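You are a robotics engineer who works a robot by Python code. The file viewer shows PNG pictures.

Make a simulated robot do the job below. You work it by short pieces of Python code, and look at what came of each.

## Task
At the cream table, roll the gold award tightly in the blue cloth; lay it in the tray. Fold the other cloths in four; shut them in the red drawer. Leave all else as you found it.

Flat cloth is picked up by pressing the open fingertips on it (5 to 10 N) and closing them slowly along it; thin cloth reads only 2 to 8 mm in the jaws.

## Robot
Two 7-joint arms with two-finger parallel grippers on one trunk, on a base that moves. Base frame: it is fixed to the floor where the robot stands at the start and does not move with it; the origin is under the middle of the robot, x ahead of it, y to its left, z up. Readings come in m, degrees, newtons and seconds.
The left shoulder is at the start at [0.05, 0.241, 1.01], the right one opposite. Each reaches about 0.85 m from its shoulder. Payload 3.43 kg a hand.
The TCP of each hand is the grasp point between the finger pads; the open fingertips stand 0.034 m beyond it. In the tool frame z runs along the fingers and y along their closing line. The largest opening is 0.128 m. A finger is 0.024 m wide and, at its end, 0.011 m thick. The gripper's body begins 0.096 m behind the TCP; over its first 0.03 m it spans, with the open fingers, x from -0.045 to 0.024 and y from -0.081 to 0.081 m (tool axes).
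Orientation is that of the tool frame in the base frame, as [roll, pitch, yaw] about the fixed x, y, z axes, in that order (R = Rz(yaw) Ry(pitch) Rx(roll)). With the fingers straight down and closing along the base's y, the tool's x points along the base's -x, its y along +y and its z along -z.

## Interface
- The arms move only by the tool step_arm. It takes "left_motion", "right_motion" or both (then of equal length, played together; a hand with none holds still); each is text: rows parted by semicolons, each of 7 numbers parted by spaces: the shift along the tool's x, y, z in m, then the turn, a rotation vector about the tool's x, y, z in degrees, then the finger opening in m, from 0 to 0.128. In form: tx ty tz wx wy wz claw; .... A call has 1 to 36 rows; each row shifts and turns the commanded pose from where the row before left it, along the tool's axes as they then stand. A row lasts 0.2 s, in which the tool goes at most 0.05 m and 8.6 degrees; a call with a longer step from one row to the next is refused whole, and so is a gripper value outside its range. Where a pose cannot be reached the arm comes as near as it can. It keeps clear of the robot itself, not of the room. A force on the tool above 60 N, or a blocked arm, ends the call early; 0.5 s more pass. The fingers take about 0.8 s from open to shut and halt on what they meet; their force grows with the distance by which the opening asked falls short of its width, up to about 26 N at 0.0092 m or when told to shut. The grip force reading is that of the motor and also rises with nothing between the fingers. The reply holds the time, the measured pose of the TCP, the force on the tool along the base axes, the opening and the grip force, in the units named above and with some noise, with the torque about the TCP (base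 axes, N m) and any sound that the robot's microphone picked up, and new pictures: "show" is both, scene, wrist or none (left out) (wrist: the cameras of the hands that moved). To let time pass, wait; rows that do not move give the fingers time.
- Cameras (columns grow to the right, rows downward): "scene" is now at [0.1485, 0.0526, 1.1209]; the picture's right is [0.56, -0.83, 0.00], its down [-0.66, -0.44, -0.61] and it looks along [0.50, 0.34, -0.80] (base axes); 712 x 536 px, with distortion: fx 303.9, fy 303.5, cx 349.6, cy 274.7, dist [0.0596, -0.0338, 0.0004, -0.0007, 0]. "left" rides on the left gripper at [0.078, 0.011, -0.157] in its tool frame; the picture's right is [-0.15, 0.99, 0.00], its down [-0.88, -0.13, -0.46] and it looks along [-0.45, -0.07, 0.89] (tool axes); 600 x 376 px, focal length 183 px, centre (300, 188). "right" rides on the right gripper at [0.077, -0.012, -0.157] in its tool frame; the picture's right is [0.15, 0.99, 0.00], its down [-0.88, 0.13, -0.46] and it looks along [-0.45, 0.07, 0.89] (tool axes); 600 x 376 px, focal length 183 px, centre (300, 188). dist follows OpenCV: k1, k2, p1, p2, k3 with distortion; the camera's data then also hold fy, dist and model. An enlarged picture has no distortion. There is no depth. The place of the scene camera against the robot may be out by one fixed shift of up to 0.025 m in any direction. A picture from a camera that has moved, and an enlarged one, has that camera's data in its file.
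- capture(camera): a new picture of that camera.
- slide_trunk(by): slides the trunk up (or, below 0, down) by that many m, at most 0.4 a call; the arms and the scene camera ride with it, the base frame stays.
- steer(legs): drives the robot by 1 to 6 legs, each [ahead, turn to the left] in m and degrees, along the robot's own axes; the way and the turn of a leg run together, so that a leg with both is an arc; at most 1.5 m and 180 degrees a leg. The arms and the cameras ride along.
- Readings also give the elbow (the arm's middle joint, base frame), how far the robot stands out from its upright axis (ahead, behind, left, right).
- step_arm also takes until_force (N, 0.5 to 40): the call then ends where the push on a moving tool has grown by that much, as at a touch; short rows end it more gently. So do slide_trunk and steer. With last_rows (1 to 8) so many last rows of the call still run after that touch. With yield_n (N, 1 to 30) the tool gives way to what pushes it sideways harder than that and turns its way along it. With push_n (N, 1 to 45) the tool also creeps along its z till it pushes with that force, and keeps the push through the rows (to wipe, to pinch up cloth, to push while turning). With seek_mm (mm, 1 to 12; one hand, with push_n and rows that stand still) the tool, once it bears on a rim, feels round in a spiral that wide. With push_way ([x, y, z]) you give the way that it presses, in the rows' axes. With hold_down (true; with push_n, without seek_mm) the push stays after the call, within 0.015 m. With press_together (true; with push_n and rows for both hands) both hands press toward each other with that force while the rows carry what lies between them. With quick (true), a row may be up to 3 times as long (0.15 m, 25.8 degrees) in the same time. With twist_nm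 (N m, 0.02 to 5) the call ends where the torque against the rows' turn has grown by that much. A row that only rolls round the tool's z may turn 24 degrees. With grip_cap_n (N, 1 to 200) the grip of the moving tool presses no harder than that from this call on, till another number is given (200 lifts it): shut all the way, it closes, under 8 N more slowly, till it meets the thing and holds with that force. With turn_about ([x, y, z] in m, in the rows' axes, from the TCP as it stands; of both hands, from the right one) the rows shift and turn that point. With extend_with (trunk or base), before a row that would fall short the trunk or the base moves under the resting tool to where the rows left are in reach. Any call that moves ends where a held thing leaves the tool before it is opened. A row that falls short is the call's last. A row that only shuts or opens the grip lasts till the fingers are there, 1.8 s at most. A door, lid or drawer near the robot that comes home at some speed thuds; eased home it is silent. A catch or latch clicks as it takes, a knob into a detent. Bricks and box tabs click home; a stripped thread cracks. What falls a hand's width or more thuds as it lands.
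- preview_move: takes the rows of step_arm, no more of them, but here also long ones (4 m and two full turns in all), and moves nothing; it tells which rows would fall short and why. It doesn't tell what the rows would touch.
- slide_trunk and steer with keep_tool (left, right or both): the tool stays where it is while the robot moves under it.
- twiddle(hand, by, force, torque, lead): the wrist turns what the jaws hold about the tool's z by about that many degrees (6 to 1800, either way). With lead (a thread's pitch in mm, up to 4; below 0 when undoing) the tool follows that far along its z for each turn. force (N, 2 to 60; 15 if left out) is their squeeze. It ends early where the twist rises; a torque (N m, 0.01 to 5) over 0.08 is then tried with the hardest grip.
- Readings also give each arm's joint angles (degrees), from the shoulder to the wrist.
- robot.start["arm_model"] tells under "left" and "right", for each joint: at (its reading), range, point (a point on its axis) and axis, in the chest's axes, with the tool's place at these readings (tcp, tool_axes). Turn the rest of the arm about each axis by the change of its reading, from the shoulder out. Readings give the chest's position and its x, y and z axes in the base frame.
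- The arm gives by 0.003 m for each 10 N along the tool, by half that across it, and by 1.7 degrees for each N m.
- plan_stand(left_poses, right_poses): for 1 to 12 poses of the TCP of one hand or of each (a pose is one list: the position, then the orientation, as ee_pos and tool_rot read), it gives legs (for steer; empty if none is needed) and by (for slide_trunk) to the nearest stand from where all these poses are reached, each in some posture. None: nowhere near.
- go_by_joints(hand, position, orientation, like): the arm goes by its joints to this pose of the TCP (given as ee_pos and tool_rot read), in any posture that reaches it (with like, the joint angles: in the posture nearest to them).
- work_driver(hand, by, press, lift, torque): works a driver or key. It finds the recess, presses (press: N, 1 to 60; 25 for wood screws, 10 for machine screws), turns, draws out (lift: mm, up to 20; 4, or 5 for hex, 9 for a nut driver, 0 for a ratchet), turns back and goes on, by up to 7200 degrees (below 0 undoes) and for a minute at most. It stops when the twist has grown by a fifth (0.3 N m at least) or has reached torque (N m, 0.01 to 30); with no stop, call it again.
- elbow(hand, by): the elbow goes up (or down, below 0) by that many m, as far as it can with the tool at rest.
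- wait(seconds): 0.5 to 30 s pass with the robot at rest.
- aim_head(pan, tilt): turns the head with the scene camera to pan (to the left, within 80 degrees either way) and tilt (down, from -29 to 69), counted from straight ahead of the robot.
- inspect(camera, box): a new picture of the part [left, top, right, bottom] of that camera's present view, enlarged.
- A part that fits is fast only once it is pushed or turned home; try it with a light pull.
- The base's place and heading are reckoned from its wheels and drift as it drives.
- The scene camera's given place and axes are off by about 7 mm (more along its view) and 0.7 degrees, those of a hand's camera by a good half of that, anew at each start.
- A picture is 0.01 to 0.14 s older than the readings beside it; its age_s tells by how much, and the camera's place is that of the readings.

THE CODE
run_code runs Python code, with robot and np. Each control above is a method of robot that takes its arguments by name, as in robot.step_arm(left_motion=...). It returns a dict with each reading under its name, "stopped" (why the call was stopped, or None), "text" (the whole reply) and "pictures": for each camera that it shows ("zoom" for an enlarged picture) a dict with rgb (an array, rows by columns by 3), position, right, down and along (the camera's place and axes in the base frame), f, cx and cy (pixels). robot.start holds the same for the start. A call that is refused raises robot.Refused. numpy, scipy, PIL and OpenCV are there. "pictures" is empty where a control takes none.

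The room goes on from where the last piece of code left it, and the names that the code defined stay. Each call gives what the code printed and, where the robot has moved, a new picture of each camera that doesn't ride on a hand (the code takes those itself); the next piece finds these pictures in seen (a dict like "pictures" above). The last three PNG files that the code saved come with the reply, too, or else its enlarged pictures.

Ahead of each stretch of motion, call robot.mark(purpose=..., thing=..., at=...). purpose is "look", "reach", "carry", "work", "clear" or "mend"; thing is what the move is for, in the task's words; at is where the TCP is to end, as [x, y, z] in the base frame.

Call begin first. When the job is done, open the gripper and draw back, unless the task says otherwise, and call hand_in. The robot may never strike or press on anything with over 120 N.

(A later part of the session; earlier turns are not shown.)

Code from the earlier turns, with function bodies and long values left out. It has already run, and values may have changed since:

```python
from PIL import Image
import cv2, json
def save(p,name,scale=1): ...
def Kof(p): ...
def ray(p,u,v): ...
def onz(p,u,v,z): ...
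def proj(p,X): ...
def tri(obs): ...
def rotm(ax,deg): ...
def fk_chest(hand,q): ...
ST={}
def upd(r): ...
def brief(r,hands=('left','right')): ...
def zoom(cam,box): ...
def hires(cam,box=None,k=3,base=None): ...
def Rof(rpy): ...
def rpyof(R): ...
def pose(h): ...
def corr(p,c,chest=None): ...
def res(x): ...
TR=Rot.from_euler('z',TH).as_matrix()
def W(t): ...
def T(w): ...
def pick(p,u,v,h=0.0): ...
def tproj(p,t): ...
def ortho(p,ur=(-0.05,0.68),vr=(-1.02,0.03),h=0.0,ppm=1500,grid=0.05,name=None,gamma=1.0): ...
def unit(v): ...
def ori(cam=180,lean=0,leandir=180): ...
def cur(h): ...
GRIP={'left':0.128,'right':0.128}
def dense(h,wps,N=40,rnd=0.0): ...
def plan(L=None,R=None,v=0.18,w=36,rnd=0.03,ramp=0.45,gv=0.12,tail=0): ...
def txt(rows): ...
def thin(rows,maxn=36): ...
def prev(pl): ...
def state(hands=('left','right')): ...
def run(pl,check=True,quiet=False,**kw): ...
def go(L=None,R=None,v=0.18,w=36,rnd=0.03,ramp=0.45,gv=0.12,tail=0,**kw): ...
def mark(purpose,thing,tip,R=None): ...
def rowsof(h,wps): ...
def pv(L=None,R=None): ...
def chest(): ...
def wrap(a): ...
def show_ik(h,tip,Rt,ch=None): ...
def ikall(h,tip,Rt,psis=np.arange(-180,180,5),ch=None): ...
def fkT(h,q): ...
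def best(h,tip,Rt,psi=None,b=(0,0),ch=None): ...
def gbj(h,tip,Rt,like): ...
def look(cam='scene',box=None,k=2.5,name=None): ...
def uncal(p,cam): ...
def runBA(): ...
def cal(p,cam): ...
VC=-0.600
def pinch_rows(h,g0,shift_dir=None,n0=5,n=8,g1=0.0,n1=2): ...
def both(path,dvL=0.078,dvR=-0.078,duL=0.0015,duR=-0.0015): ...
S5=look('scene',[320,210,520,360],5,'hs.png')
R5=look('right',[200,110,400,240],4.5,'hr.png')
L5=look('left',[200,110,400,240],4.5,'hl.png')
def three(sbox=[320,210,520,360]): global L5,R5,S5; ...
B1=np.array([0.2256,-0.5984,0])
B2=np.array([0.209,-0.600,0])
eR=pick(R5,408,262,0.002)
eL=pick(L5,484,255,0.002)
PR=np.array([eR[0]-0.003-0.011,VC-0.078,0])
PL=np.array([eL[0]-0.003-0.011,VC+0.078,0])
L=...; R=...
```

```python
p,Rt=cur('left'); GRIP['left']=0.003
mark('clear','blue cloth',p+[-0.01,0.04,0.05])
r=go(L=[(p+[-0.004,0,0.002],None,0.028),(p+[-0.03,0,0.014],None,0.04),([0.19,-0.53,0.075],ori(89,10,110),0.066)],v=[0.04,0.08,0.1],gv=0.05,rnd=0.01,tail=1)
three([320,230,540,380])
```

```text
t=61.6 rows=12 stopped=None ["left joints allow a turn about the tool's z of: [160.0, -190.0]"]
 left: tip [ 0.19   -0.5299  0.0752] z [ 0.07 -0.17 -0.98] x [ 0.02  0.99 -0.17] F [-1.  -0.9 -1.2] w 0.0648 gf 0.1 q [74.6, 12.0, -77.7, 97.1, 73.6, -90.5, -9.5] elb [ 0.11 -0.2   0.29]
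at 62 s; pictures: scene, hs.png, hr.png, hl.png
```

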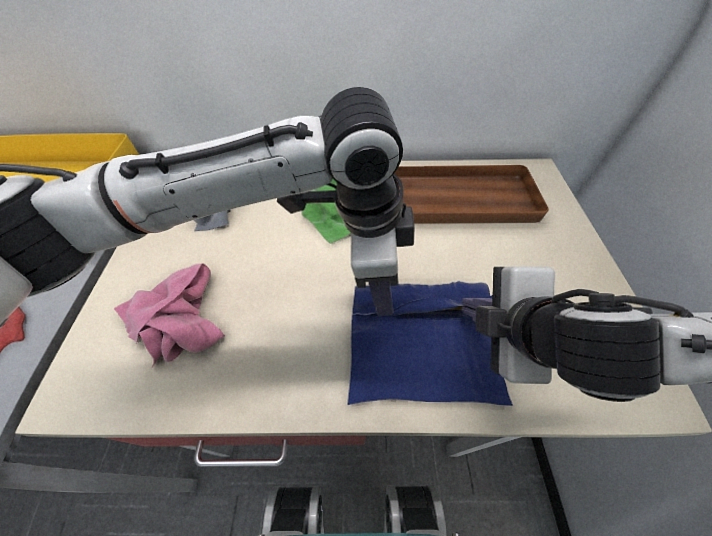

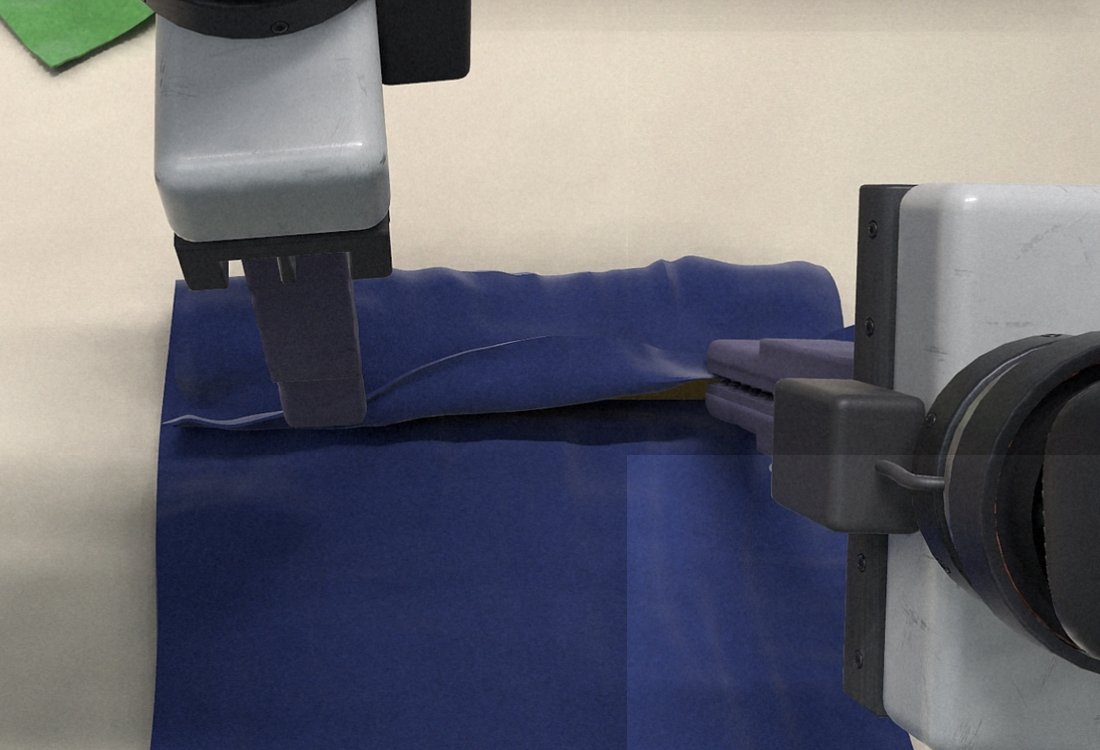

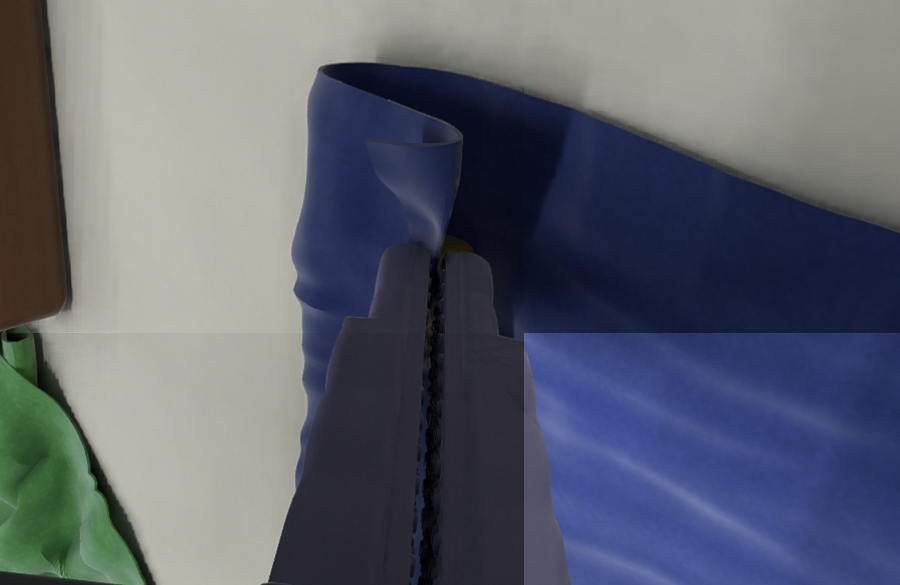

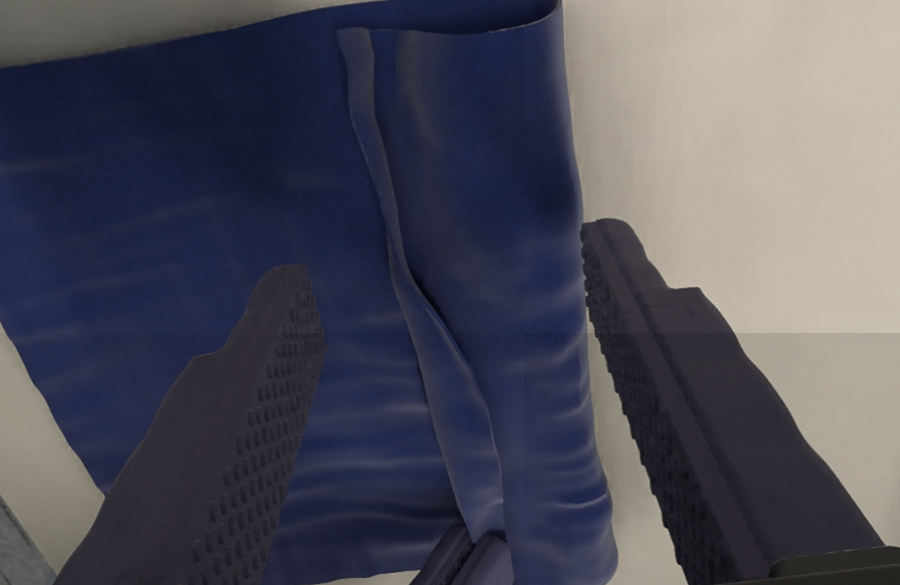

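```python
print(pick(S5,690,400,0.002),pick(R5,473,250,0.026))
def HL(th,out=12,yaw=0): return rotm([0,0,1],yaw)@rotm([0,-1,0],th)@ori(90,out,90)
def HR(th,out=12,yaw=0): return rotm([0,0,1],yaw)@rotm([0,-1,0],th)@ori(-90,out,-90)
p,Rt=cur('right'); GRIP['right']=0.003
pre=np.array([0.245,VC-0.062,0.092])
mark('clear','blue cloth',pre,HR(-35))
r=go(R=[(p+[-0.004,0,0.001],None,0.028),(p+[-0.028,0,0.008],ori(-91,30),0.04),([0.185,-0.675,0.075],HR(5),0.055),(pre,HR(-35),0.056)],v=[0.04,0.08,0.12,0.12],gv=0.05,rnd=0.01,tail=1)
three([320,230,540,380])
```

```text
[ 0.1927 -0.6709  0.002 ] [ 0.1808 -0.688   0.026 ]
t=65.3 rows=17 stopped=None ["right joints allow a turn about the tool's z of: [240.0, -110.0]"]
 right: tip [ 0.2446 -0.6609  0.0914] z [-0.57  0.21 -0.8 ] x [-0.12 -0.98 -0.17] F [ 3.  -0.2  2.3] w 0.0549 gf 0.1 q [84.0, 20.3, -90.1, 42.1, 113.7, -111.4, -60.3] elb [ 0.11 -0.81  0.34]
at 65 s; pictures: scene, hs.png, hr.png, hl.png
```

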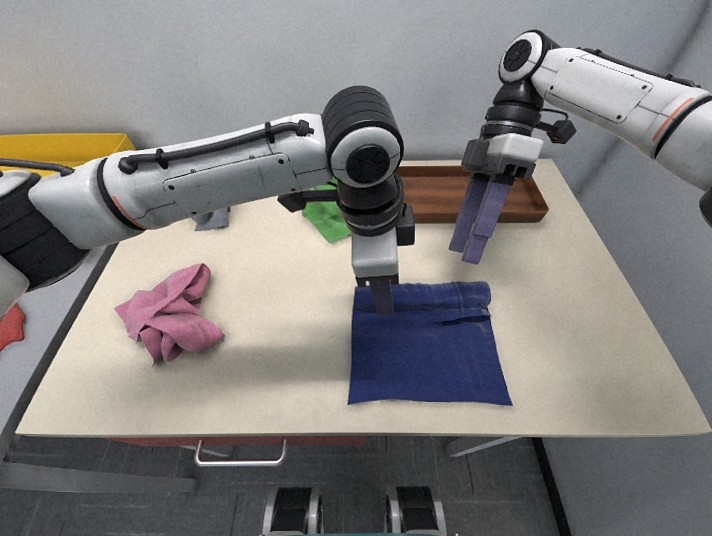

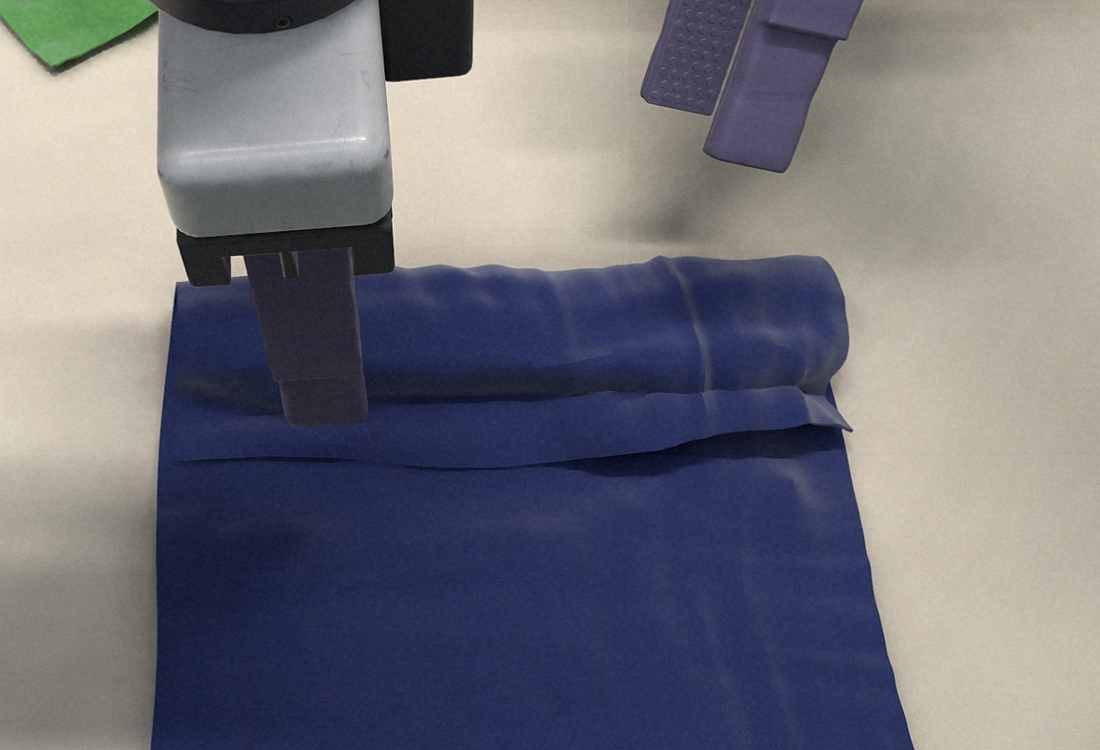

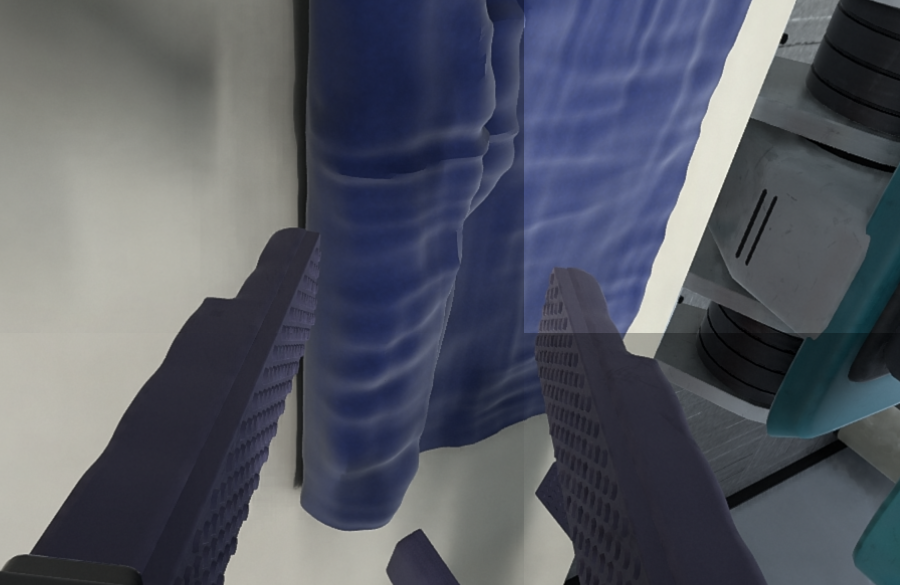

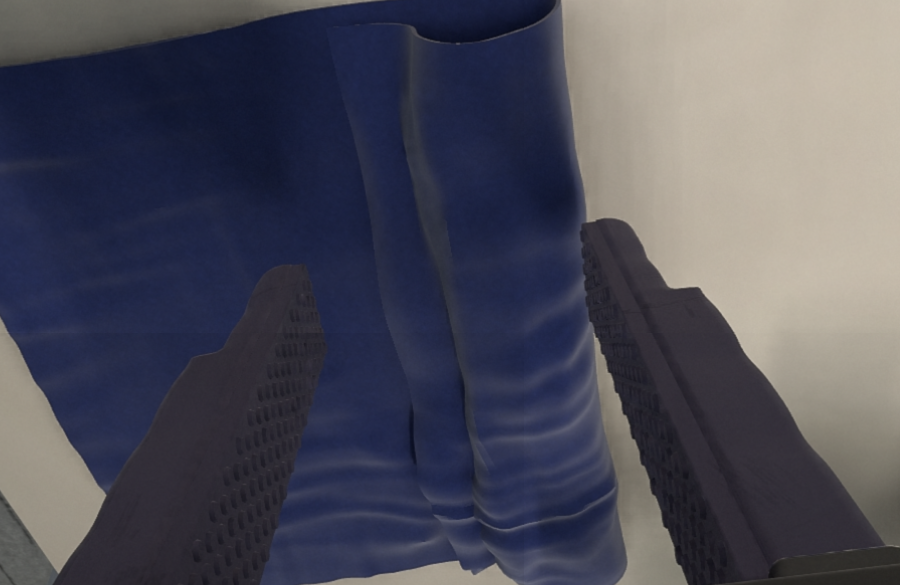

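```python
YAW=-0.6
def grip(h,g,n=1,**kw):
    r=upd(robot.step_arm(**{h+'_motion':'; '.join([f'0 0 0 0 0 0 {g}']*n)},**kw)); GRIP[h]=g
    print('grip',h,r['stopped'],ST[h+'_width'],ST[h+'_finger_force'],(TR.T@ST[h+'_force']).round(1)); return r
def rot2(a,b,th):
    """offset (a along u, b up) turned toward the robot by th"""
    c,s=np.cos(np.radians(th)),np.sin(np.radians(th)); return np.array([a*c-b*s,0,a*s+b*c])
UB=0.2118; A_=0.0195; B_=0.0135
vL=VC+0.042
gl=np.array([UB,vL,0.009])
mark('reach','gold award in the blue cloth',gl,HL(0))
r=go(L=[(gl+[0,0.008,0.04],HL(0,yaw=YAW),0.066),(gl,)],v=[0.12,0.06],rnd=0.01)
grip('left',0.024)
piv=np.array([UB-A_,vL,0.0])
wp=[(piv+[0,0,lift]+rot2(A_,0.009,th),HL(th,yaw=YAW)) for th,lift in[(15,0.003),(30,0.007),(43,0.011),(55,0.015)]]
mark('work','gold award in the blue cloth',*wp[-1])
r=go(L=wp,w=30,rnd=0,tail=1)
three([320,230,540,380])
```

```text
t=67.3 rows=8 stopped=None ["left joints allow a turn about the tool's z of: [150.0, -220.0]"]
 left: tip [ 0.212  -0.5579  0.0091] z [-0.   -0.21 -0.98] x [ 0.01  0.98 -0.21] F [-0.2  0.   1.1] w 0.0648 gf 0.1 q [69.3, 7.2, -80.7, 82.6, 72.4, -82.1, -18.1] elb [ 0.1  -0.22  0.26]
grip left None 0.0395 25.6 [-0.5  0.2  1.2]
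t=70.8 rows=13 stopped=None ["left joints allow a turn about the tool's z of: [120.0, -170.0]"]
 left: tip [ 0.1967 -0.5585  0.036 ] z [ 0.8  -0.22 -0.56] x [ 0.18  0.98 -0.12] F [ 2.   0.1 -2. ] w 0.0392 gf 25.7 q [66.3, 6.2, -109.3, 116.3, 4.5, -94.4, 20.3] elb [ 0.1  -0.23  0.24]
at 71 s; pictures: scene, hs.png, hr.png, hl.png
```

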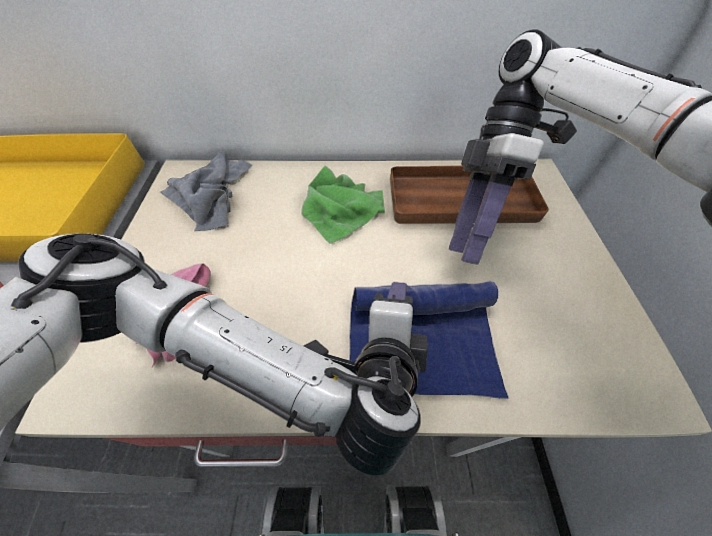

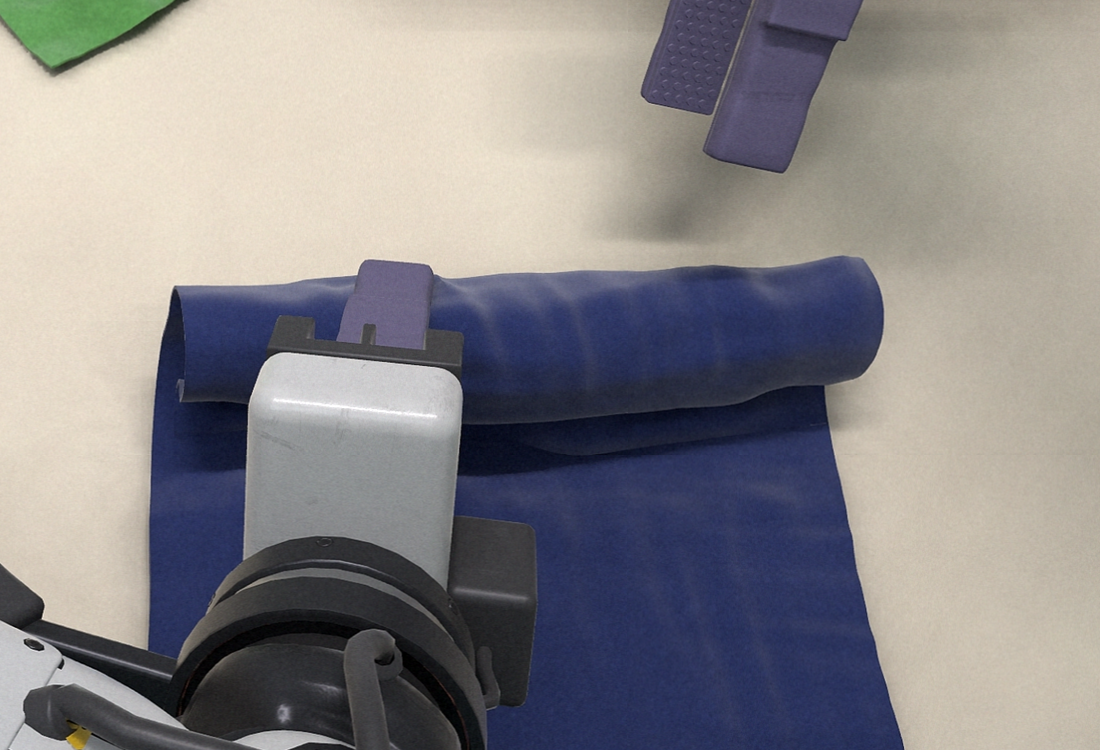

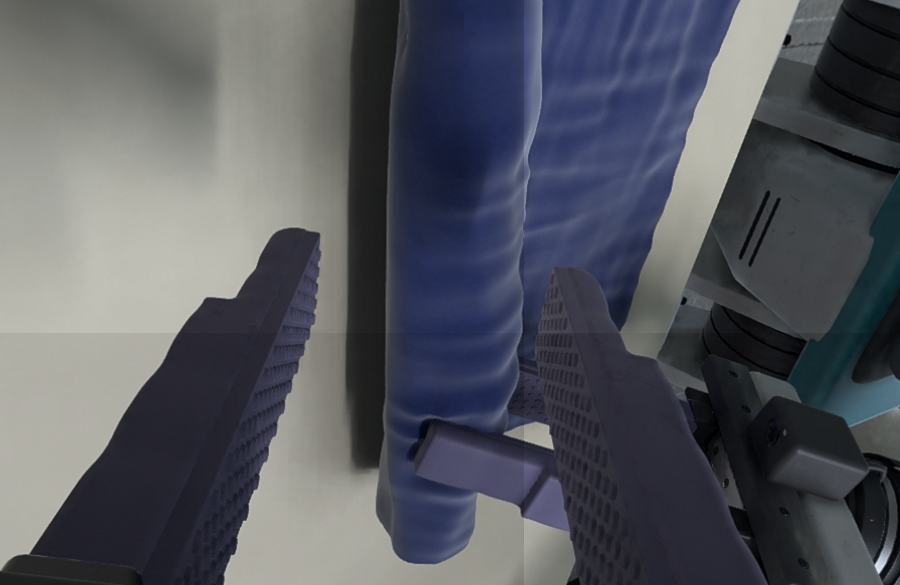

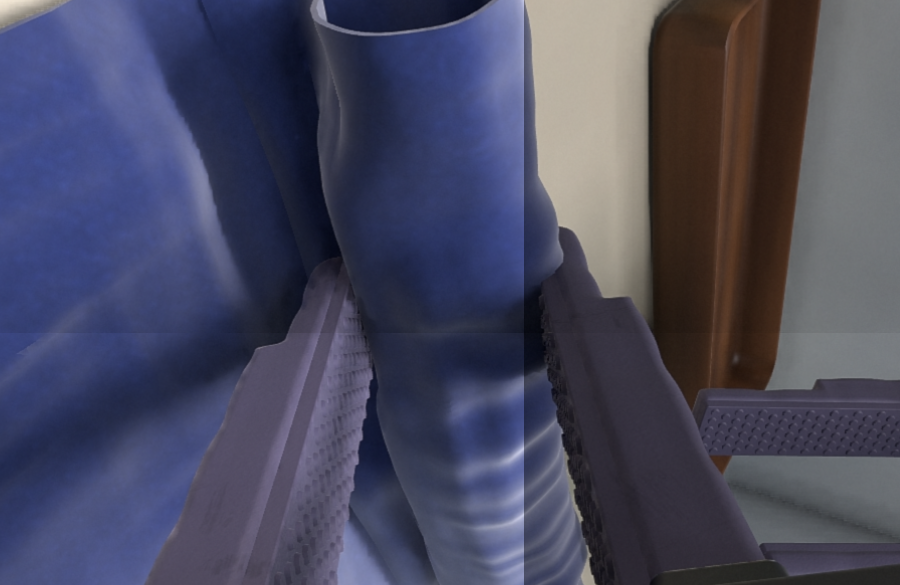

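```python
def overlay(p,segs,name,col=(255,60,0)):
    im=np.ascontiguousarray(np.asarray(p['rgb']).astype(np.uint8)).copy()
    for a,b in segs:
        q=tproj(p,[a,b]); cv2.line(im,tuple(int(x) for x in q[0]),tuple(int(x) for x in q[1]),col,1,cv2.LINE_AA)
    Image.fromarray(im).save(name)
def boxsegs(c,Rb,hs):
    import itertools
    V={s:c+Rb@(np.array(s)*hs) for s in itertools.product((-1,1),repeat=3)}
    return [(V[a],V[b]) for a in V for b in V if a<b and sum(x!=y for x,y in zip(a,b))==1]
p,Rt=cur('left')
Rb=Rt@HL(0,yaw=YAW).T@rotm([0,0,1],YAW)
cb=p+Rb@np.array([0,-0.0425,0.005]); print(cb,Rb[:,1],np.degrees(np.arctan2(Rb[2,0],Rb[0,0])))
sg=boxsegs(cb,Rb,np.array([0.0185,0.0795,0.0125]))
overlay(S5,sg,'hs.png'); R6=look('right',[200,60,400,260],4); overlay(R6,sg,'hr.png'); L6=look('left',[200,60,400,260],4); overlay(L6,sg,'hl.png')
```

```text
[ 0.1919 -0.6009  0.0388] [0.0148 0.9999 0.0031] 54.84177044987502
at 71 s; pictures: hs.png, hr.png, hl.png
```

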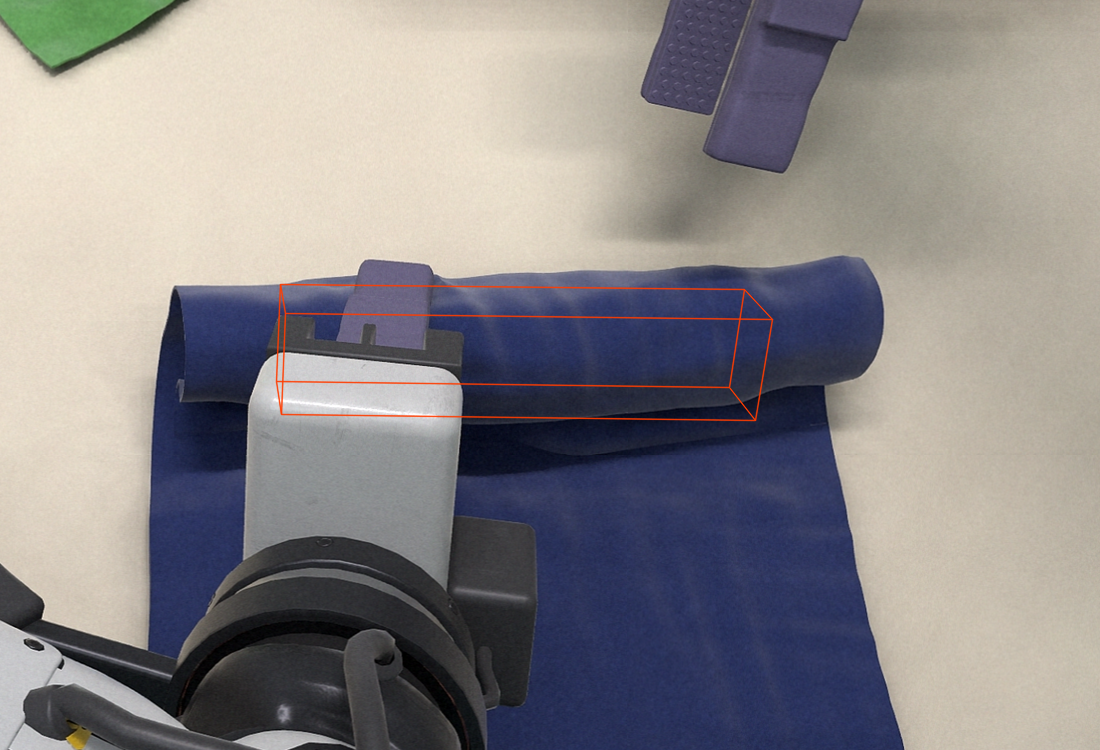

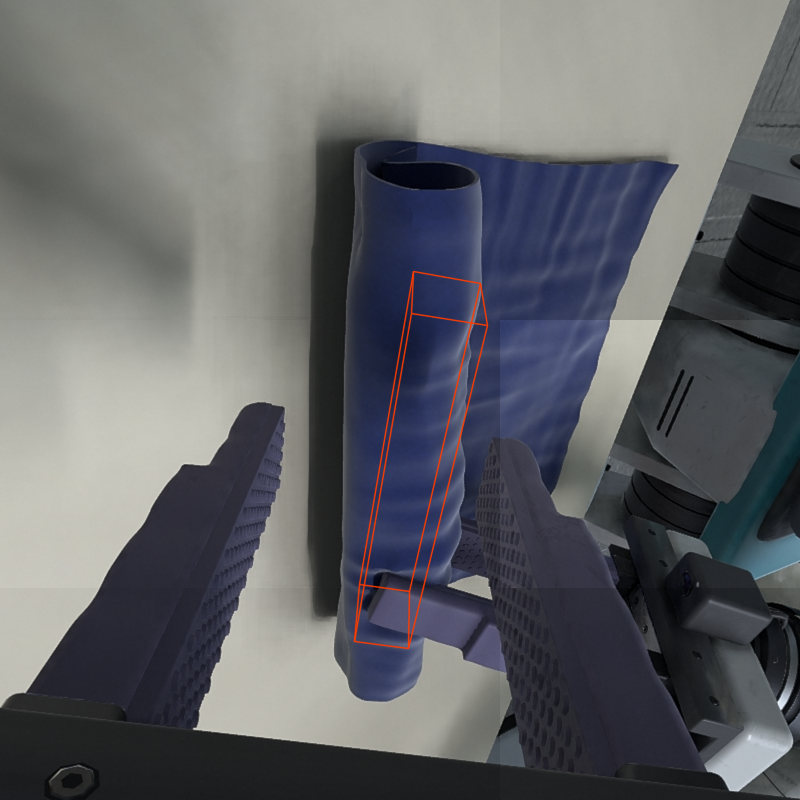

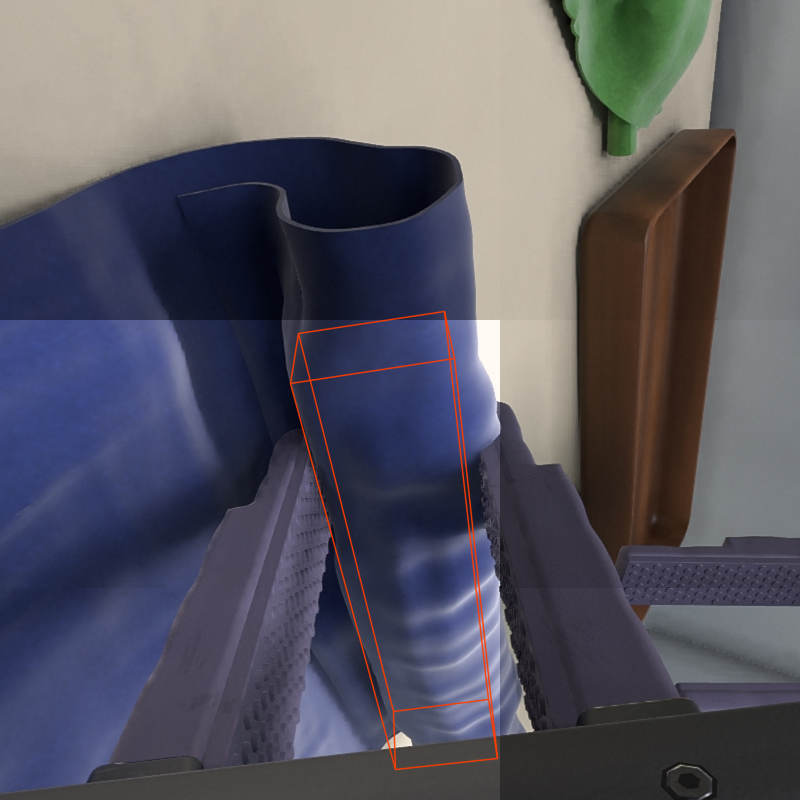

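```python
vR=VC-0.042
gr=np.array([cb[0]-0.0006,vR,cb[2]])+rot2(0.001,0,55)
sag=rot2(0,-0.008,55); Rg=HR(-35,yaw=YAW)
mark('reach','gold award in the blue cloth',gr,Rg)
r=go(R=[(gr+sag-0.035*Rg[:,2],Rg,0.06),(gr+sag,)],v=[0.1,0.06],rnd=0.01)
r=go(R=[(gr+sag*0.7,None,0.036),(gr,None,0.014)],gv=0.05,v=0.03,tail=3)
three([320,230,540,380])
```

```text
t=72.8 rows=8 stopped=None ["right joints allow a turn about the tool's z of: [240.0, -120.0]"]
 right: tip [ 0.198  -0.6422  0.0353] z [-0.56  0.21 -0.8 ] x [-0.13 -0.98 -0.17] F [ 1.5 -1.1  1.4] w 0.0592 gf 0.0 q [78.1, 27.8, -91.1, 61.1, 114.0, -100.7, -51.5] elb [ 0.1  -0.85  0.31]
t=75.8 rows=10 stopped=None ["right joints allow a turn about the tool's z of: [240.0, -120.0]"]
 right: tip [ 0.1929 -0.6421  0.0393] z [-0.55  0.22 -0.8 ] x [-0.13 -0.98 -0.17] F [5.  0.9 0.3] w 0.0308 gf 25.4 q [78.3, 29.3, -90.7, 64.2, 114.0, -100.1, -49.5] elb [ 0.09 -0.86  0.31]
at 76 s; pictures: scene, hs.png, hr.png, hl.png
```

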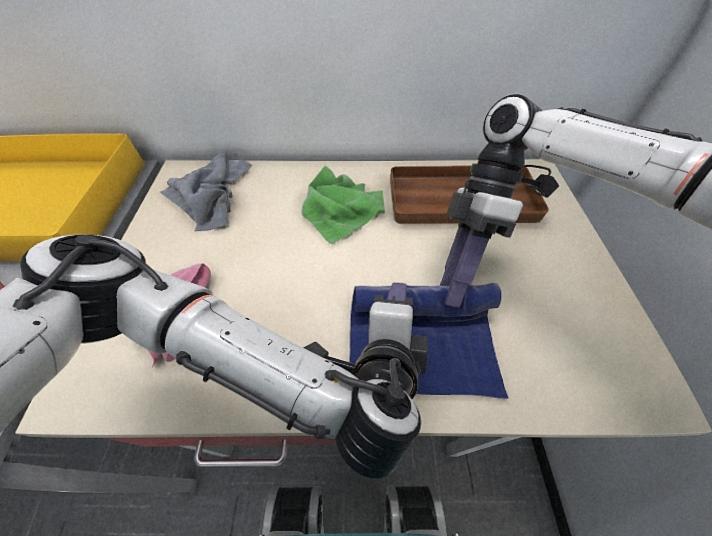

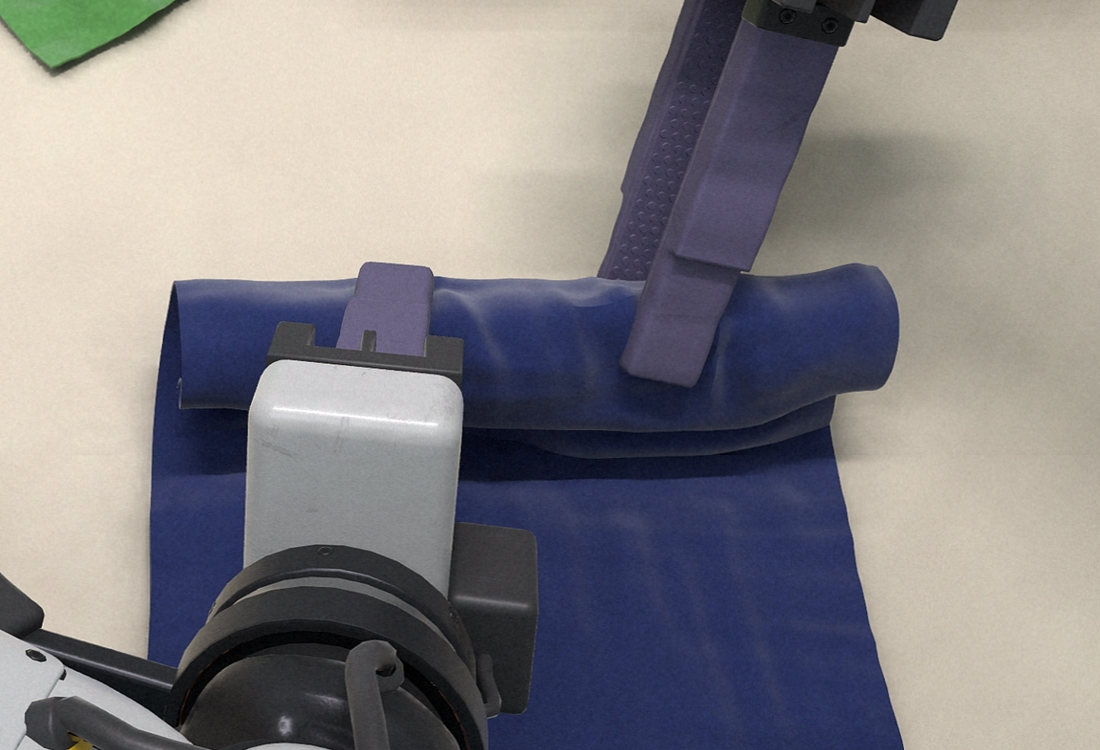

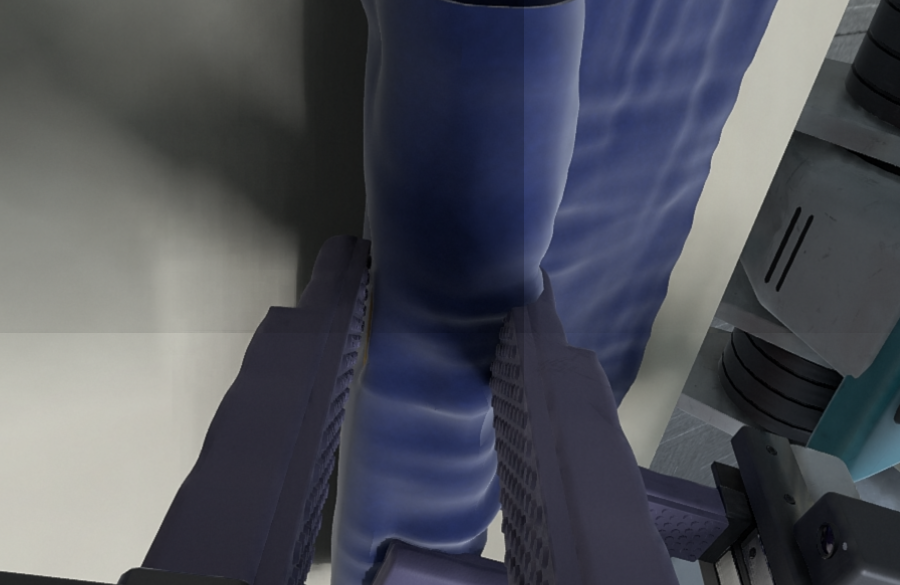

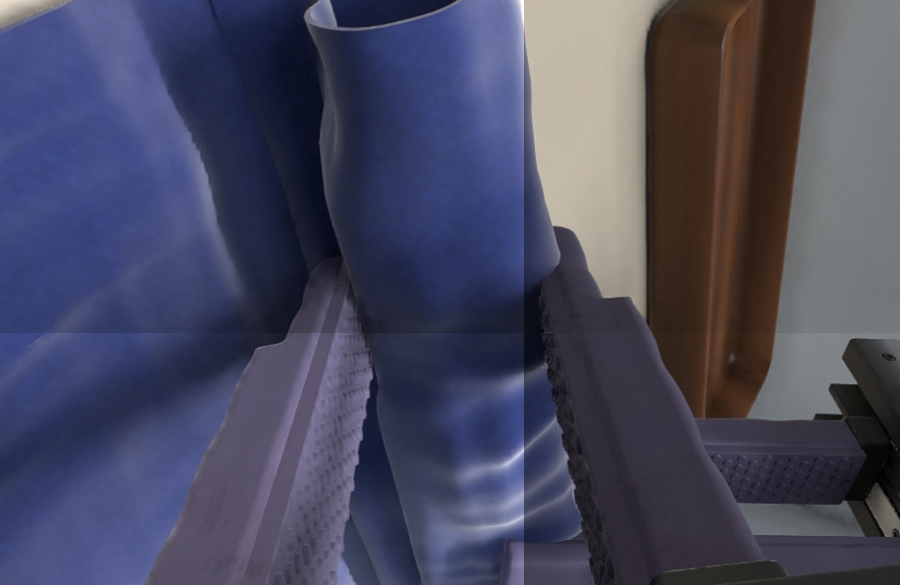

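```python
def Lout(wait):
    p,Rt=cur('left'); GRIP['left']=float(ST['left_width']); up=rot2(0.003,0,55)
    mark('clear','gold award in the blue cloth',wait,HL(0))
    return go(L=[(p+up,None,GRIP['left']+0.016),(p+up*1.5-0.04*Rt[:,2],None,0.06),(wait,HL(10,yaw=YAW),0.068)],v=[0.03,0.09,0.15],gv=0.04,rnd=0.012)
r=Lout(np.array([0.19,-0.475,0.085]))
p,Rt=cur('right'); c0=p+rot2(-0.001,0,55); print(c0)
A2,B2_=0.0205,0.0145; base=0.002
def ctr(th,u90,drag):
    if th<=90: return np.array([u90+B2_+drag,vR,base])+rot2(A2,B2_,th)
    return np.array([u90-B2_+drag,vR,base])+rot2(B2_,A2,th-90)
u90=c0[0]-0.001
wp=[]
for th,drag,lift in[(72,-0.005,0.005),(90,0,0),(105,0.016,0),(121,0.034,0),(137,0.052,0.001)]:
    wp.append((ctr(th,u90,drag)+[0,0,lift]+rot2(0.001,0,th),HR(th-90,yaw=YAW)))
print(np.array([w[0] for w in wp]))
mark('work','gold award in the blue cloth',*wp[-1])
r=go(R=wp,w=32,rnd=0.004,tail=1)
three([320,230,540,420])
```

```text
t=79.2 rows=13 stopped=None ["left joints allow a turn about the tool's z of: [160.0, -190.0]"]
 left: tip [ 0.1912 -0.4753  0.0847] z [ 0.17 -0.21 -0.96] x [ 0.05  0.98 -0.2 ] F [-1.1 -1.7 -0.3] w 0.0683 gf 0.1 q [74.0, 25.1, -77.3, 111.5, 70.2, -87.2, -9.1] elb [ 0.09 -0.13  0.29]
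[ 0.1916 -0.6417  0.0379]
[[ 0.1929 -0.642   0.0319]
 [ 0.1906 -0.642   0.0235]
 [ 0.2005 -0.642   0.0265]
 [ 0.2114 -0.642   0.0279]
 [ 0.2222 -0.642   0.0283]]
t=82.8 rows=17 stopped=None ["right joints allow a turn about the tool's z of: [260.0, -210.0]"]
 right: tip [ 0.2224 -0.6419  0.0293] z [ 0.72  0.21 -0.67] x [ 0.14 -0.98 -0.15] F [ 0.8  2.1 -1.1] w 0.0308 gf 25.4 q [63.2, 59.9, -101.1, 135.9, 5.8, -63.4, 5.1] elb [-0.03 -0.98  0.29]
at 83 s; pictures: scene, hs.png, hr.png, hl.png
```

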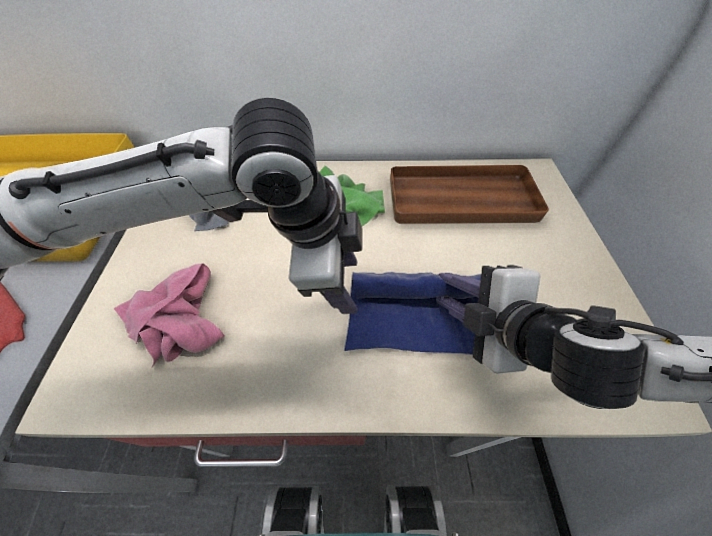

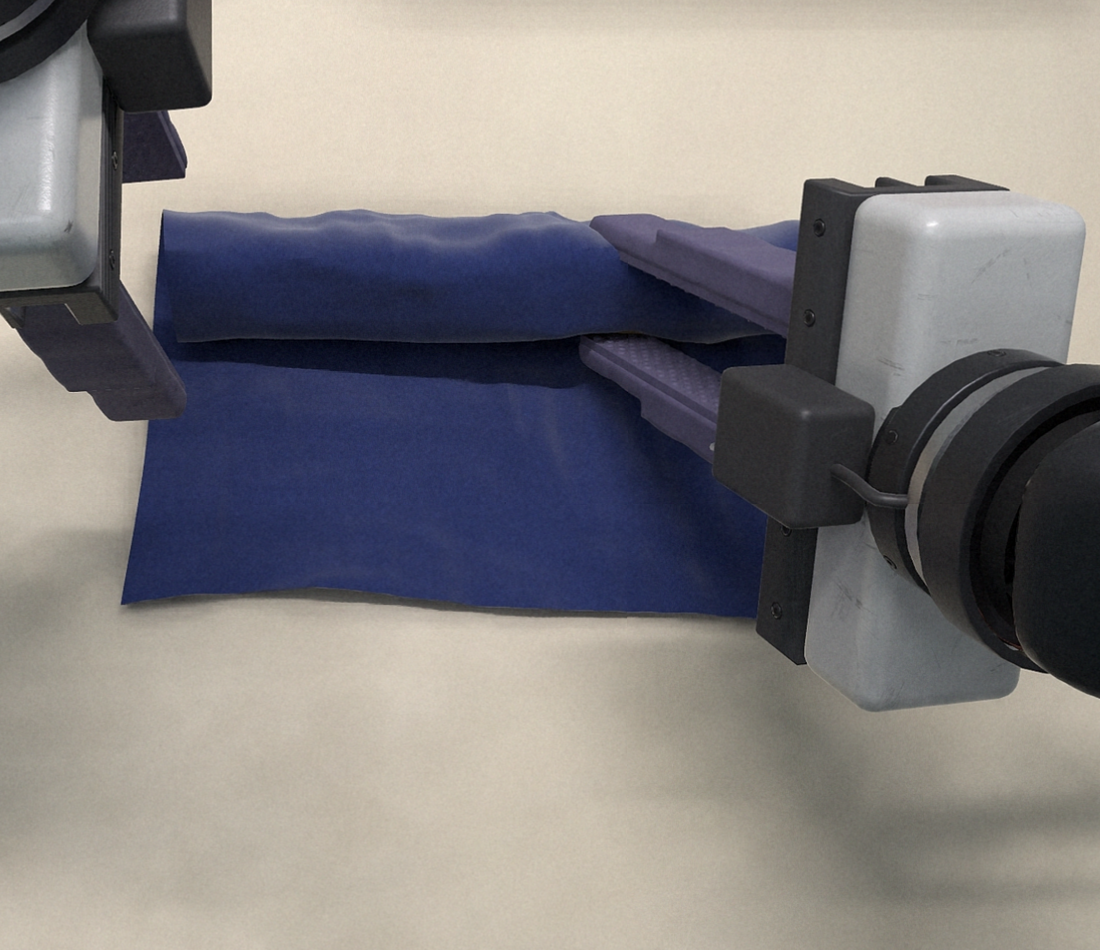

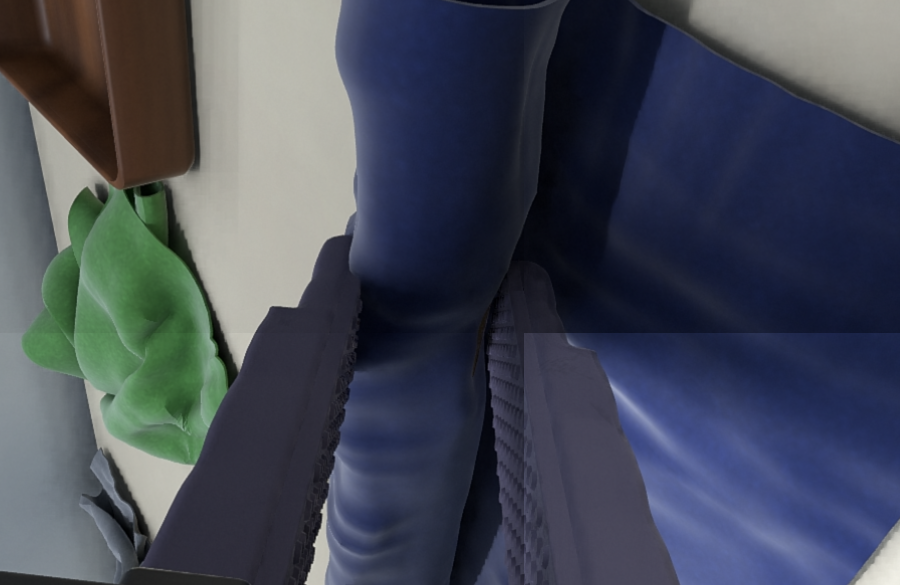

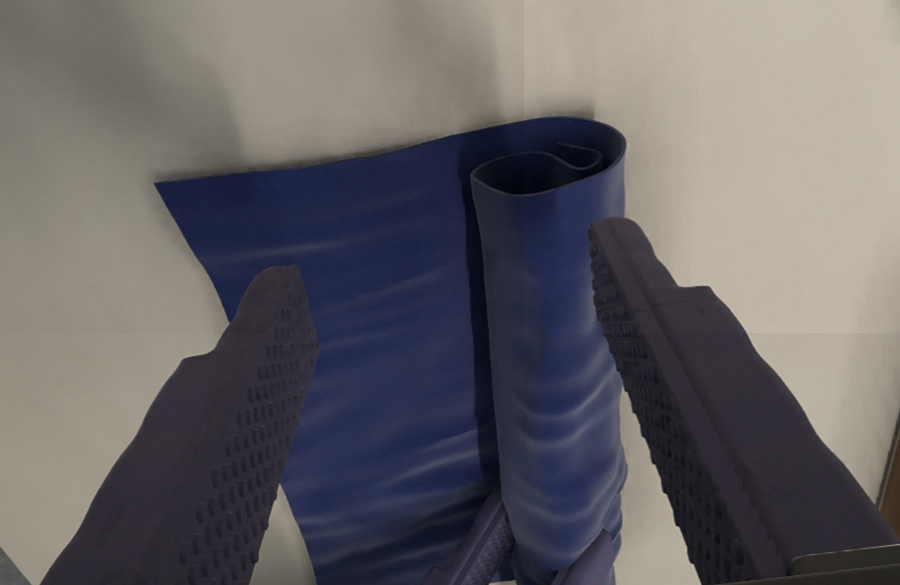

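```python
def Rrelease(pre,Rpre,gpre):
    p,Rt=cur('right'); GRIP['right']=float(ST['right_width']); g=GRIP['right']; far=np.array([0.682,0,0.731])
    mark('clear','gold award in the blue cloth',pre,Rpre)
    return go(R=[(p+far*0.006,None,g+0.016),(p+far*0.008+[-0.028,0,0.001],None,g+0.02),(p+[-0.04,-0.008,0.04],HR(35,yaw=YAW),g+0.024),(p+[-0.02,-0.02,0.068],HR(0,yaw=YAW),gpre),(pre,Rpre,gpre)],v=[0.02,0.05,0.1,0.12,0.12],gv=0.03,rnd=0.008)
r=Rrelease(np.array([0.245,VC-0.062,0.092]),HR(-35,yaw=YAW),0.064)
three([320,230,540,420])
ortho(S5,ur=(0.08,0.3),vr=(-0.76,-0.44),h=0.016,ppm=3000,grid=0.02,name='o1.png',gamma=0.7);
```

```text
t=87.2 rows=19 stopped=None ["right joints allow a turn about the tool's z of: [240.0, -110.0]"]
 right: tip [ 0.245  -0.6611  0.0922] z [-0.56  0.21 -0.8 ] x [-0.13 -0.98 -0.17] F [ 2.2 -0.2 -0.3] w 0.0637 gf 0.0 q [84.0, 20.9, -89.6, 43.0, 113.5, -111.1, -59.1] elb [ 0.11 -0.81  0.34]
at 87 s; pictures: scene, hr.png, hl.png, o1.png
```

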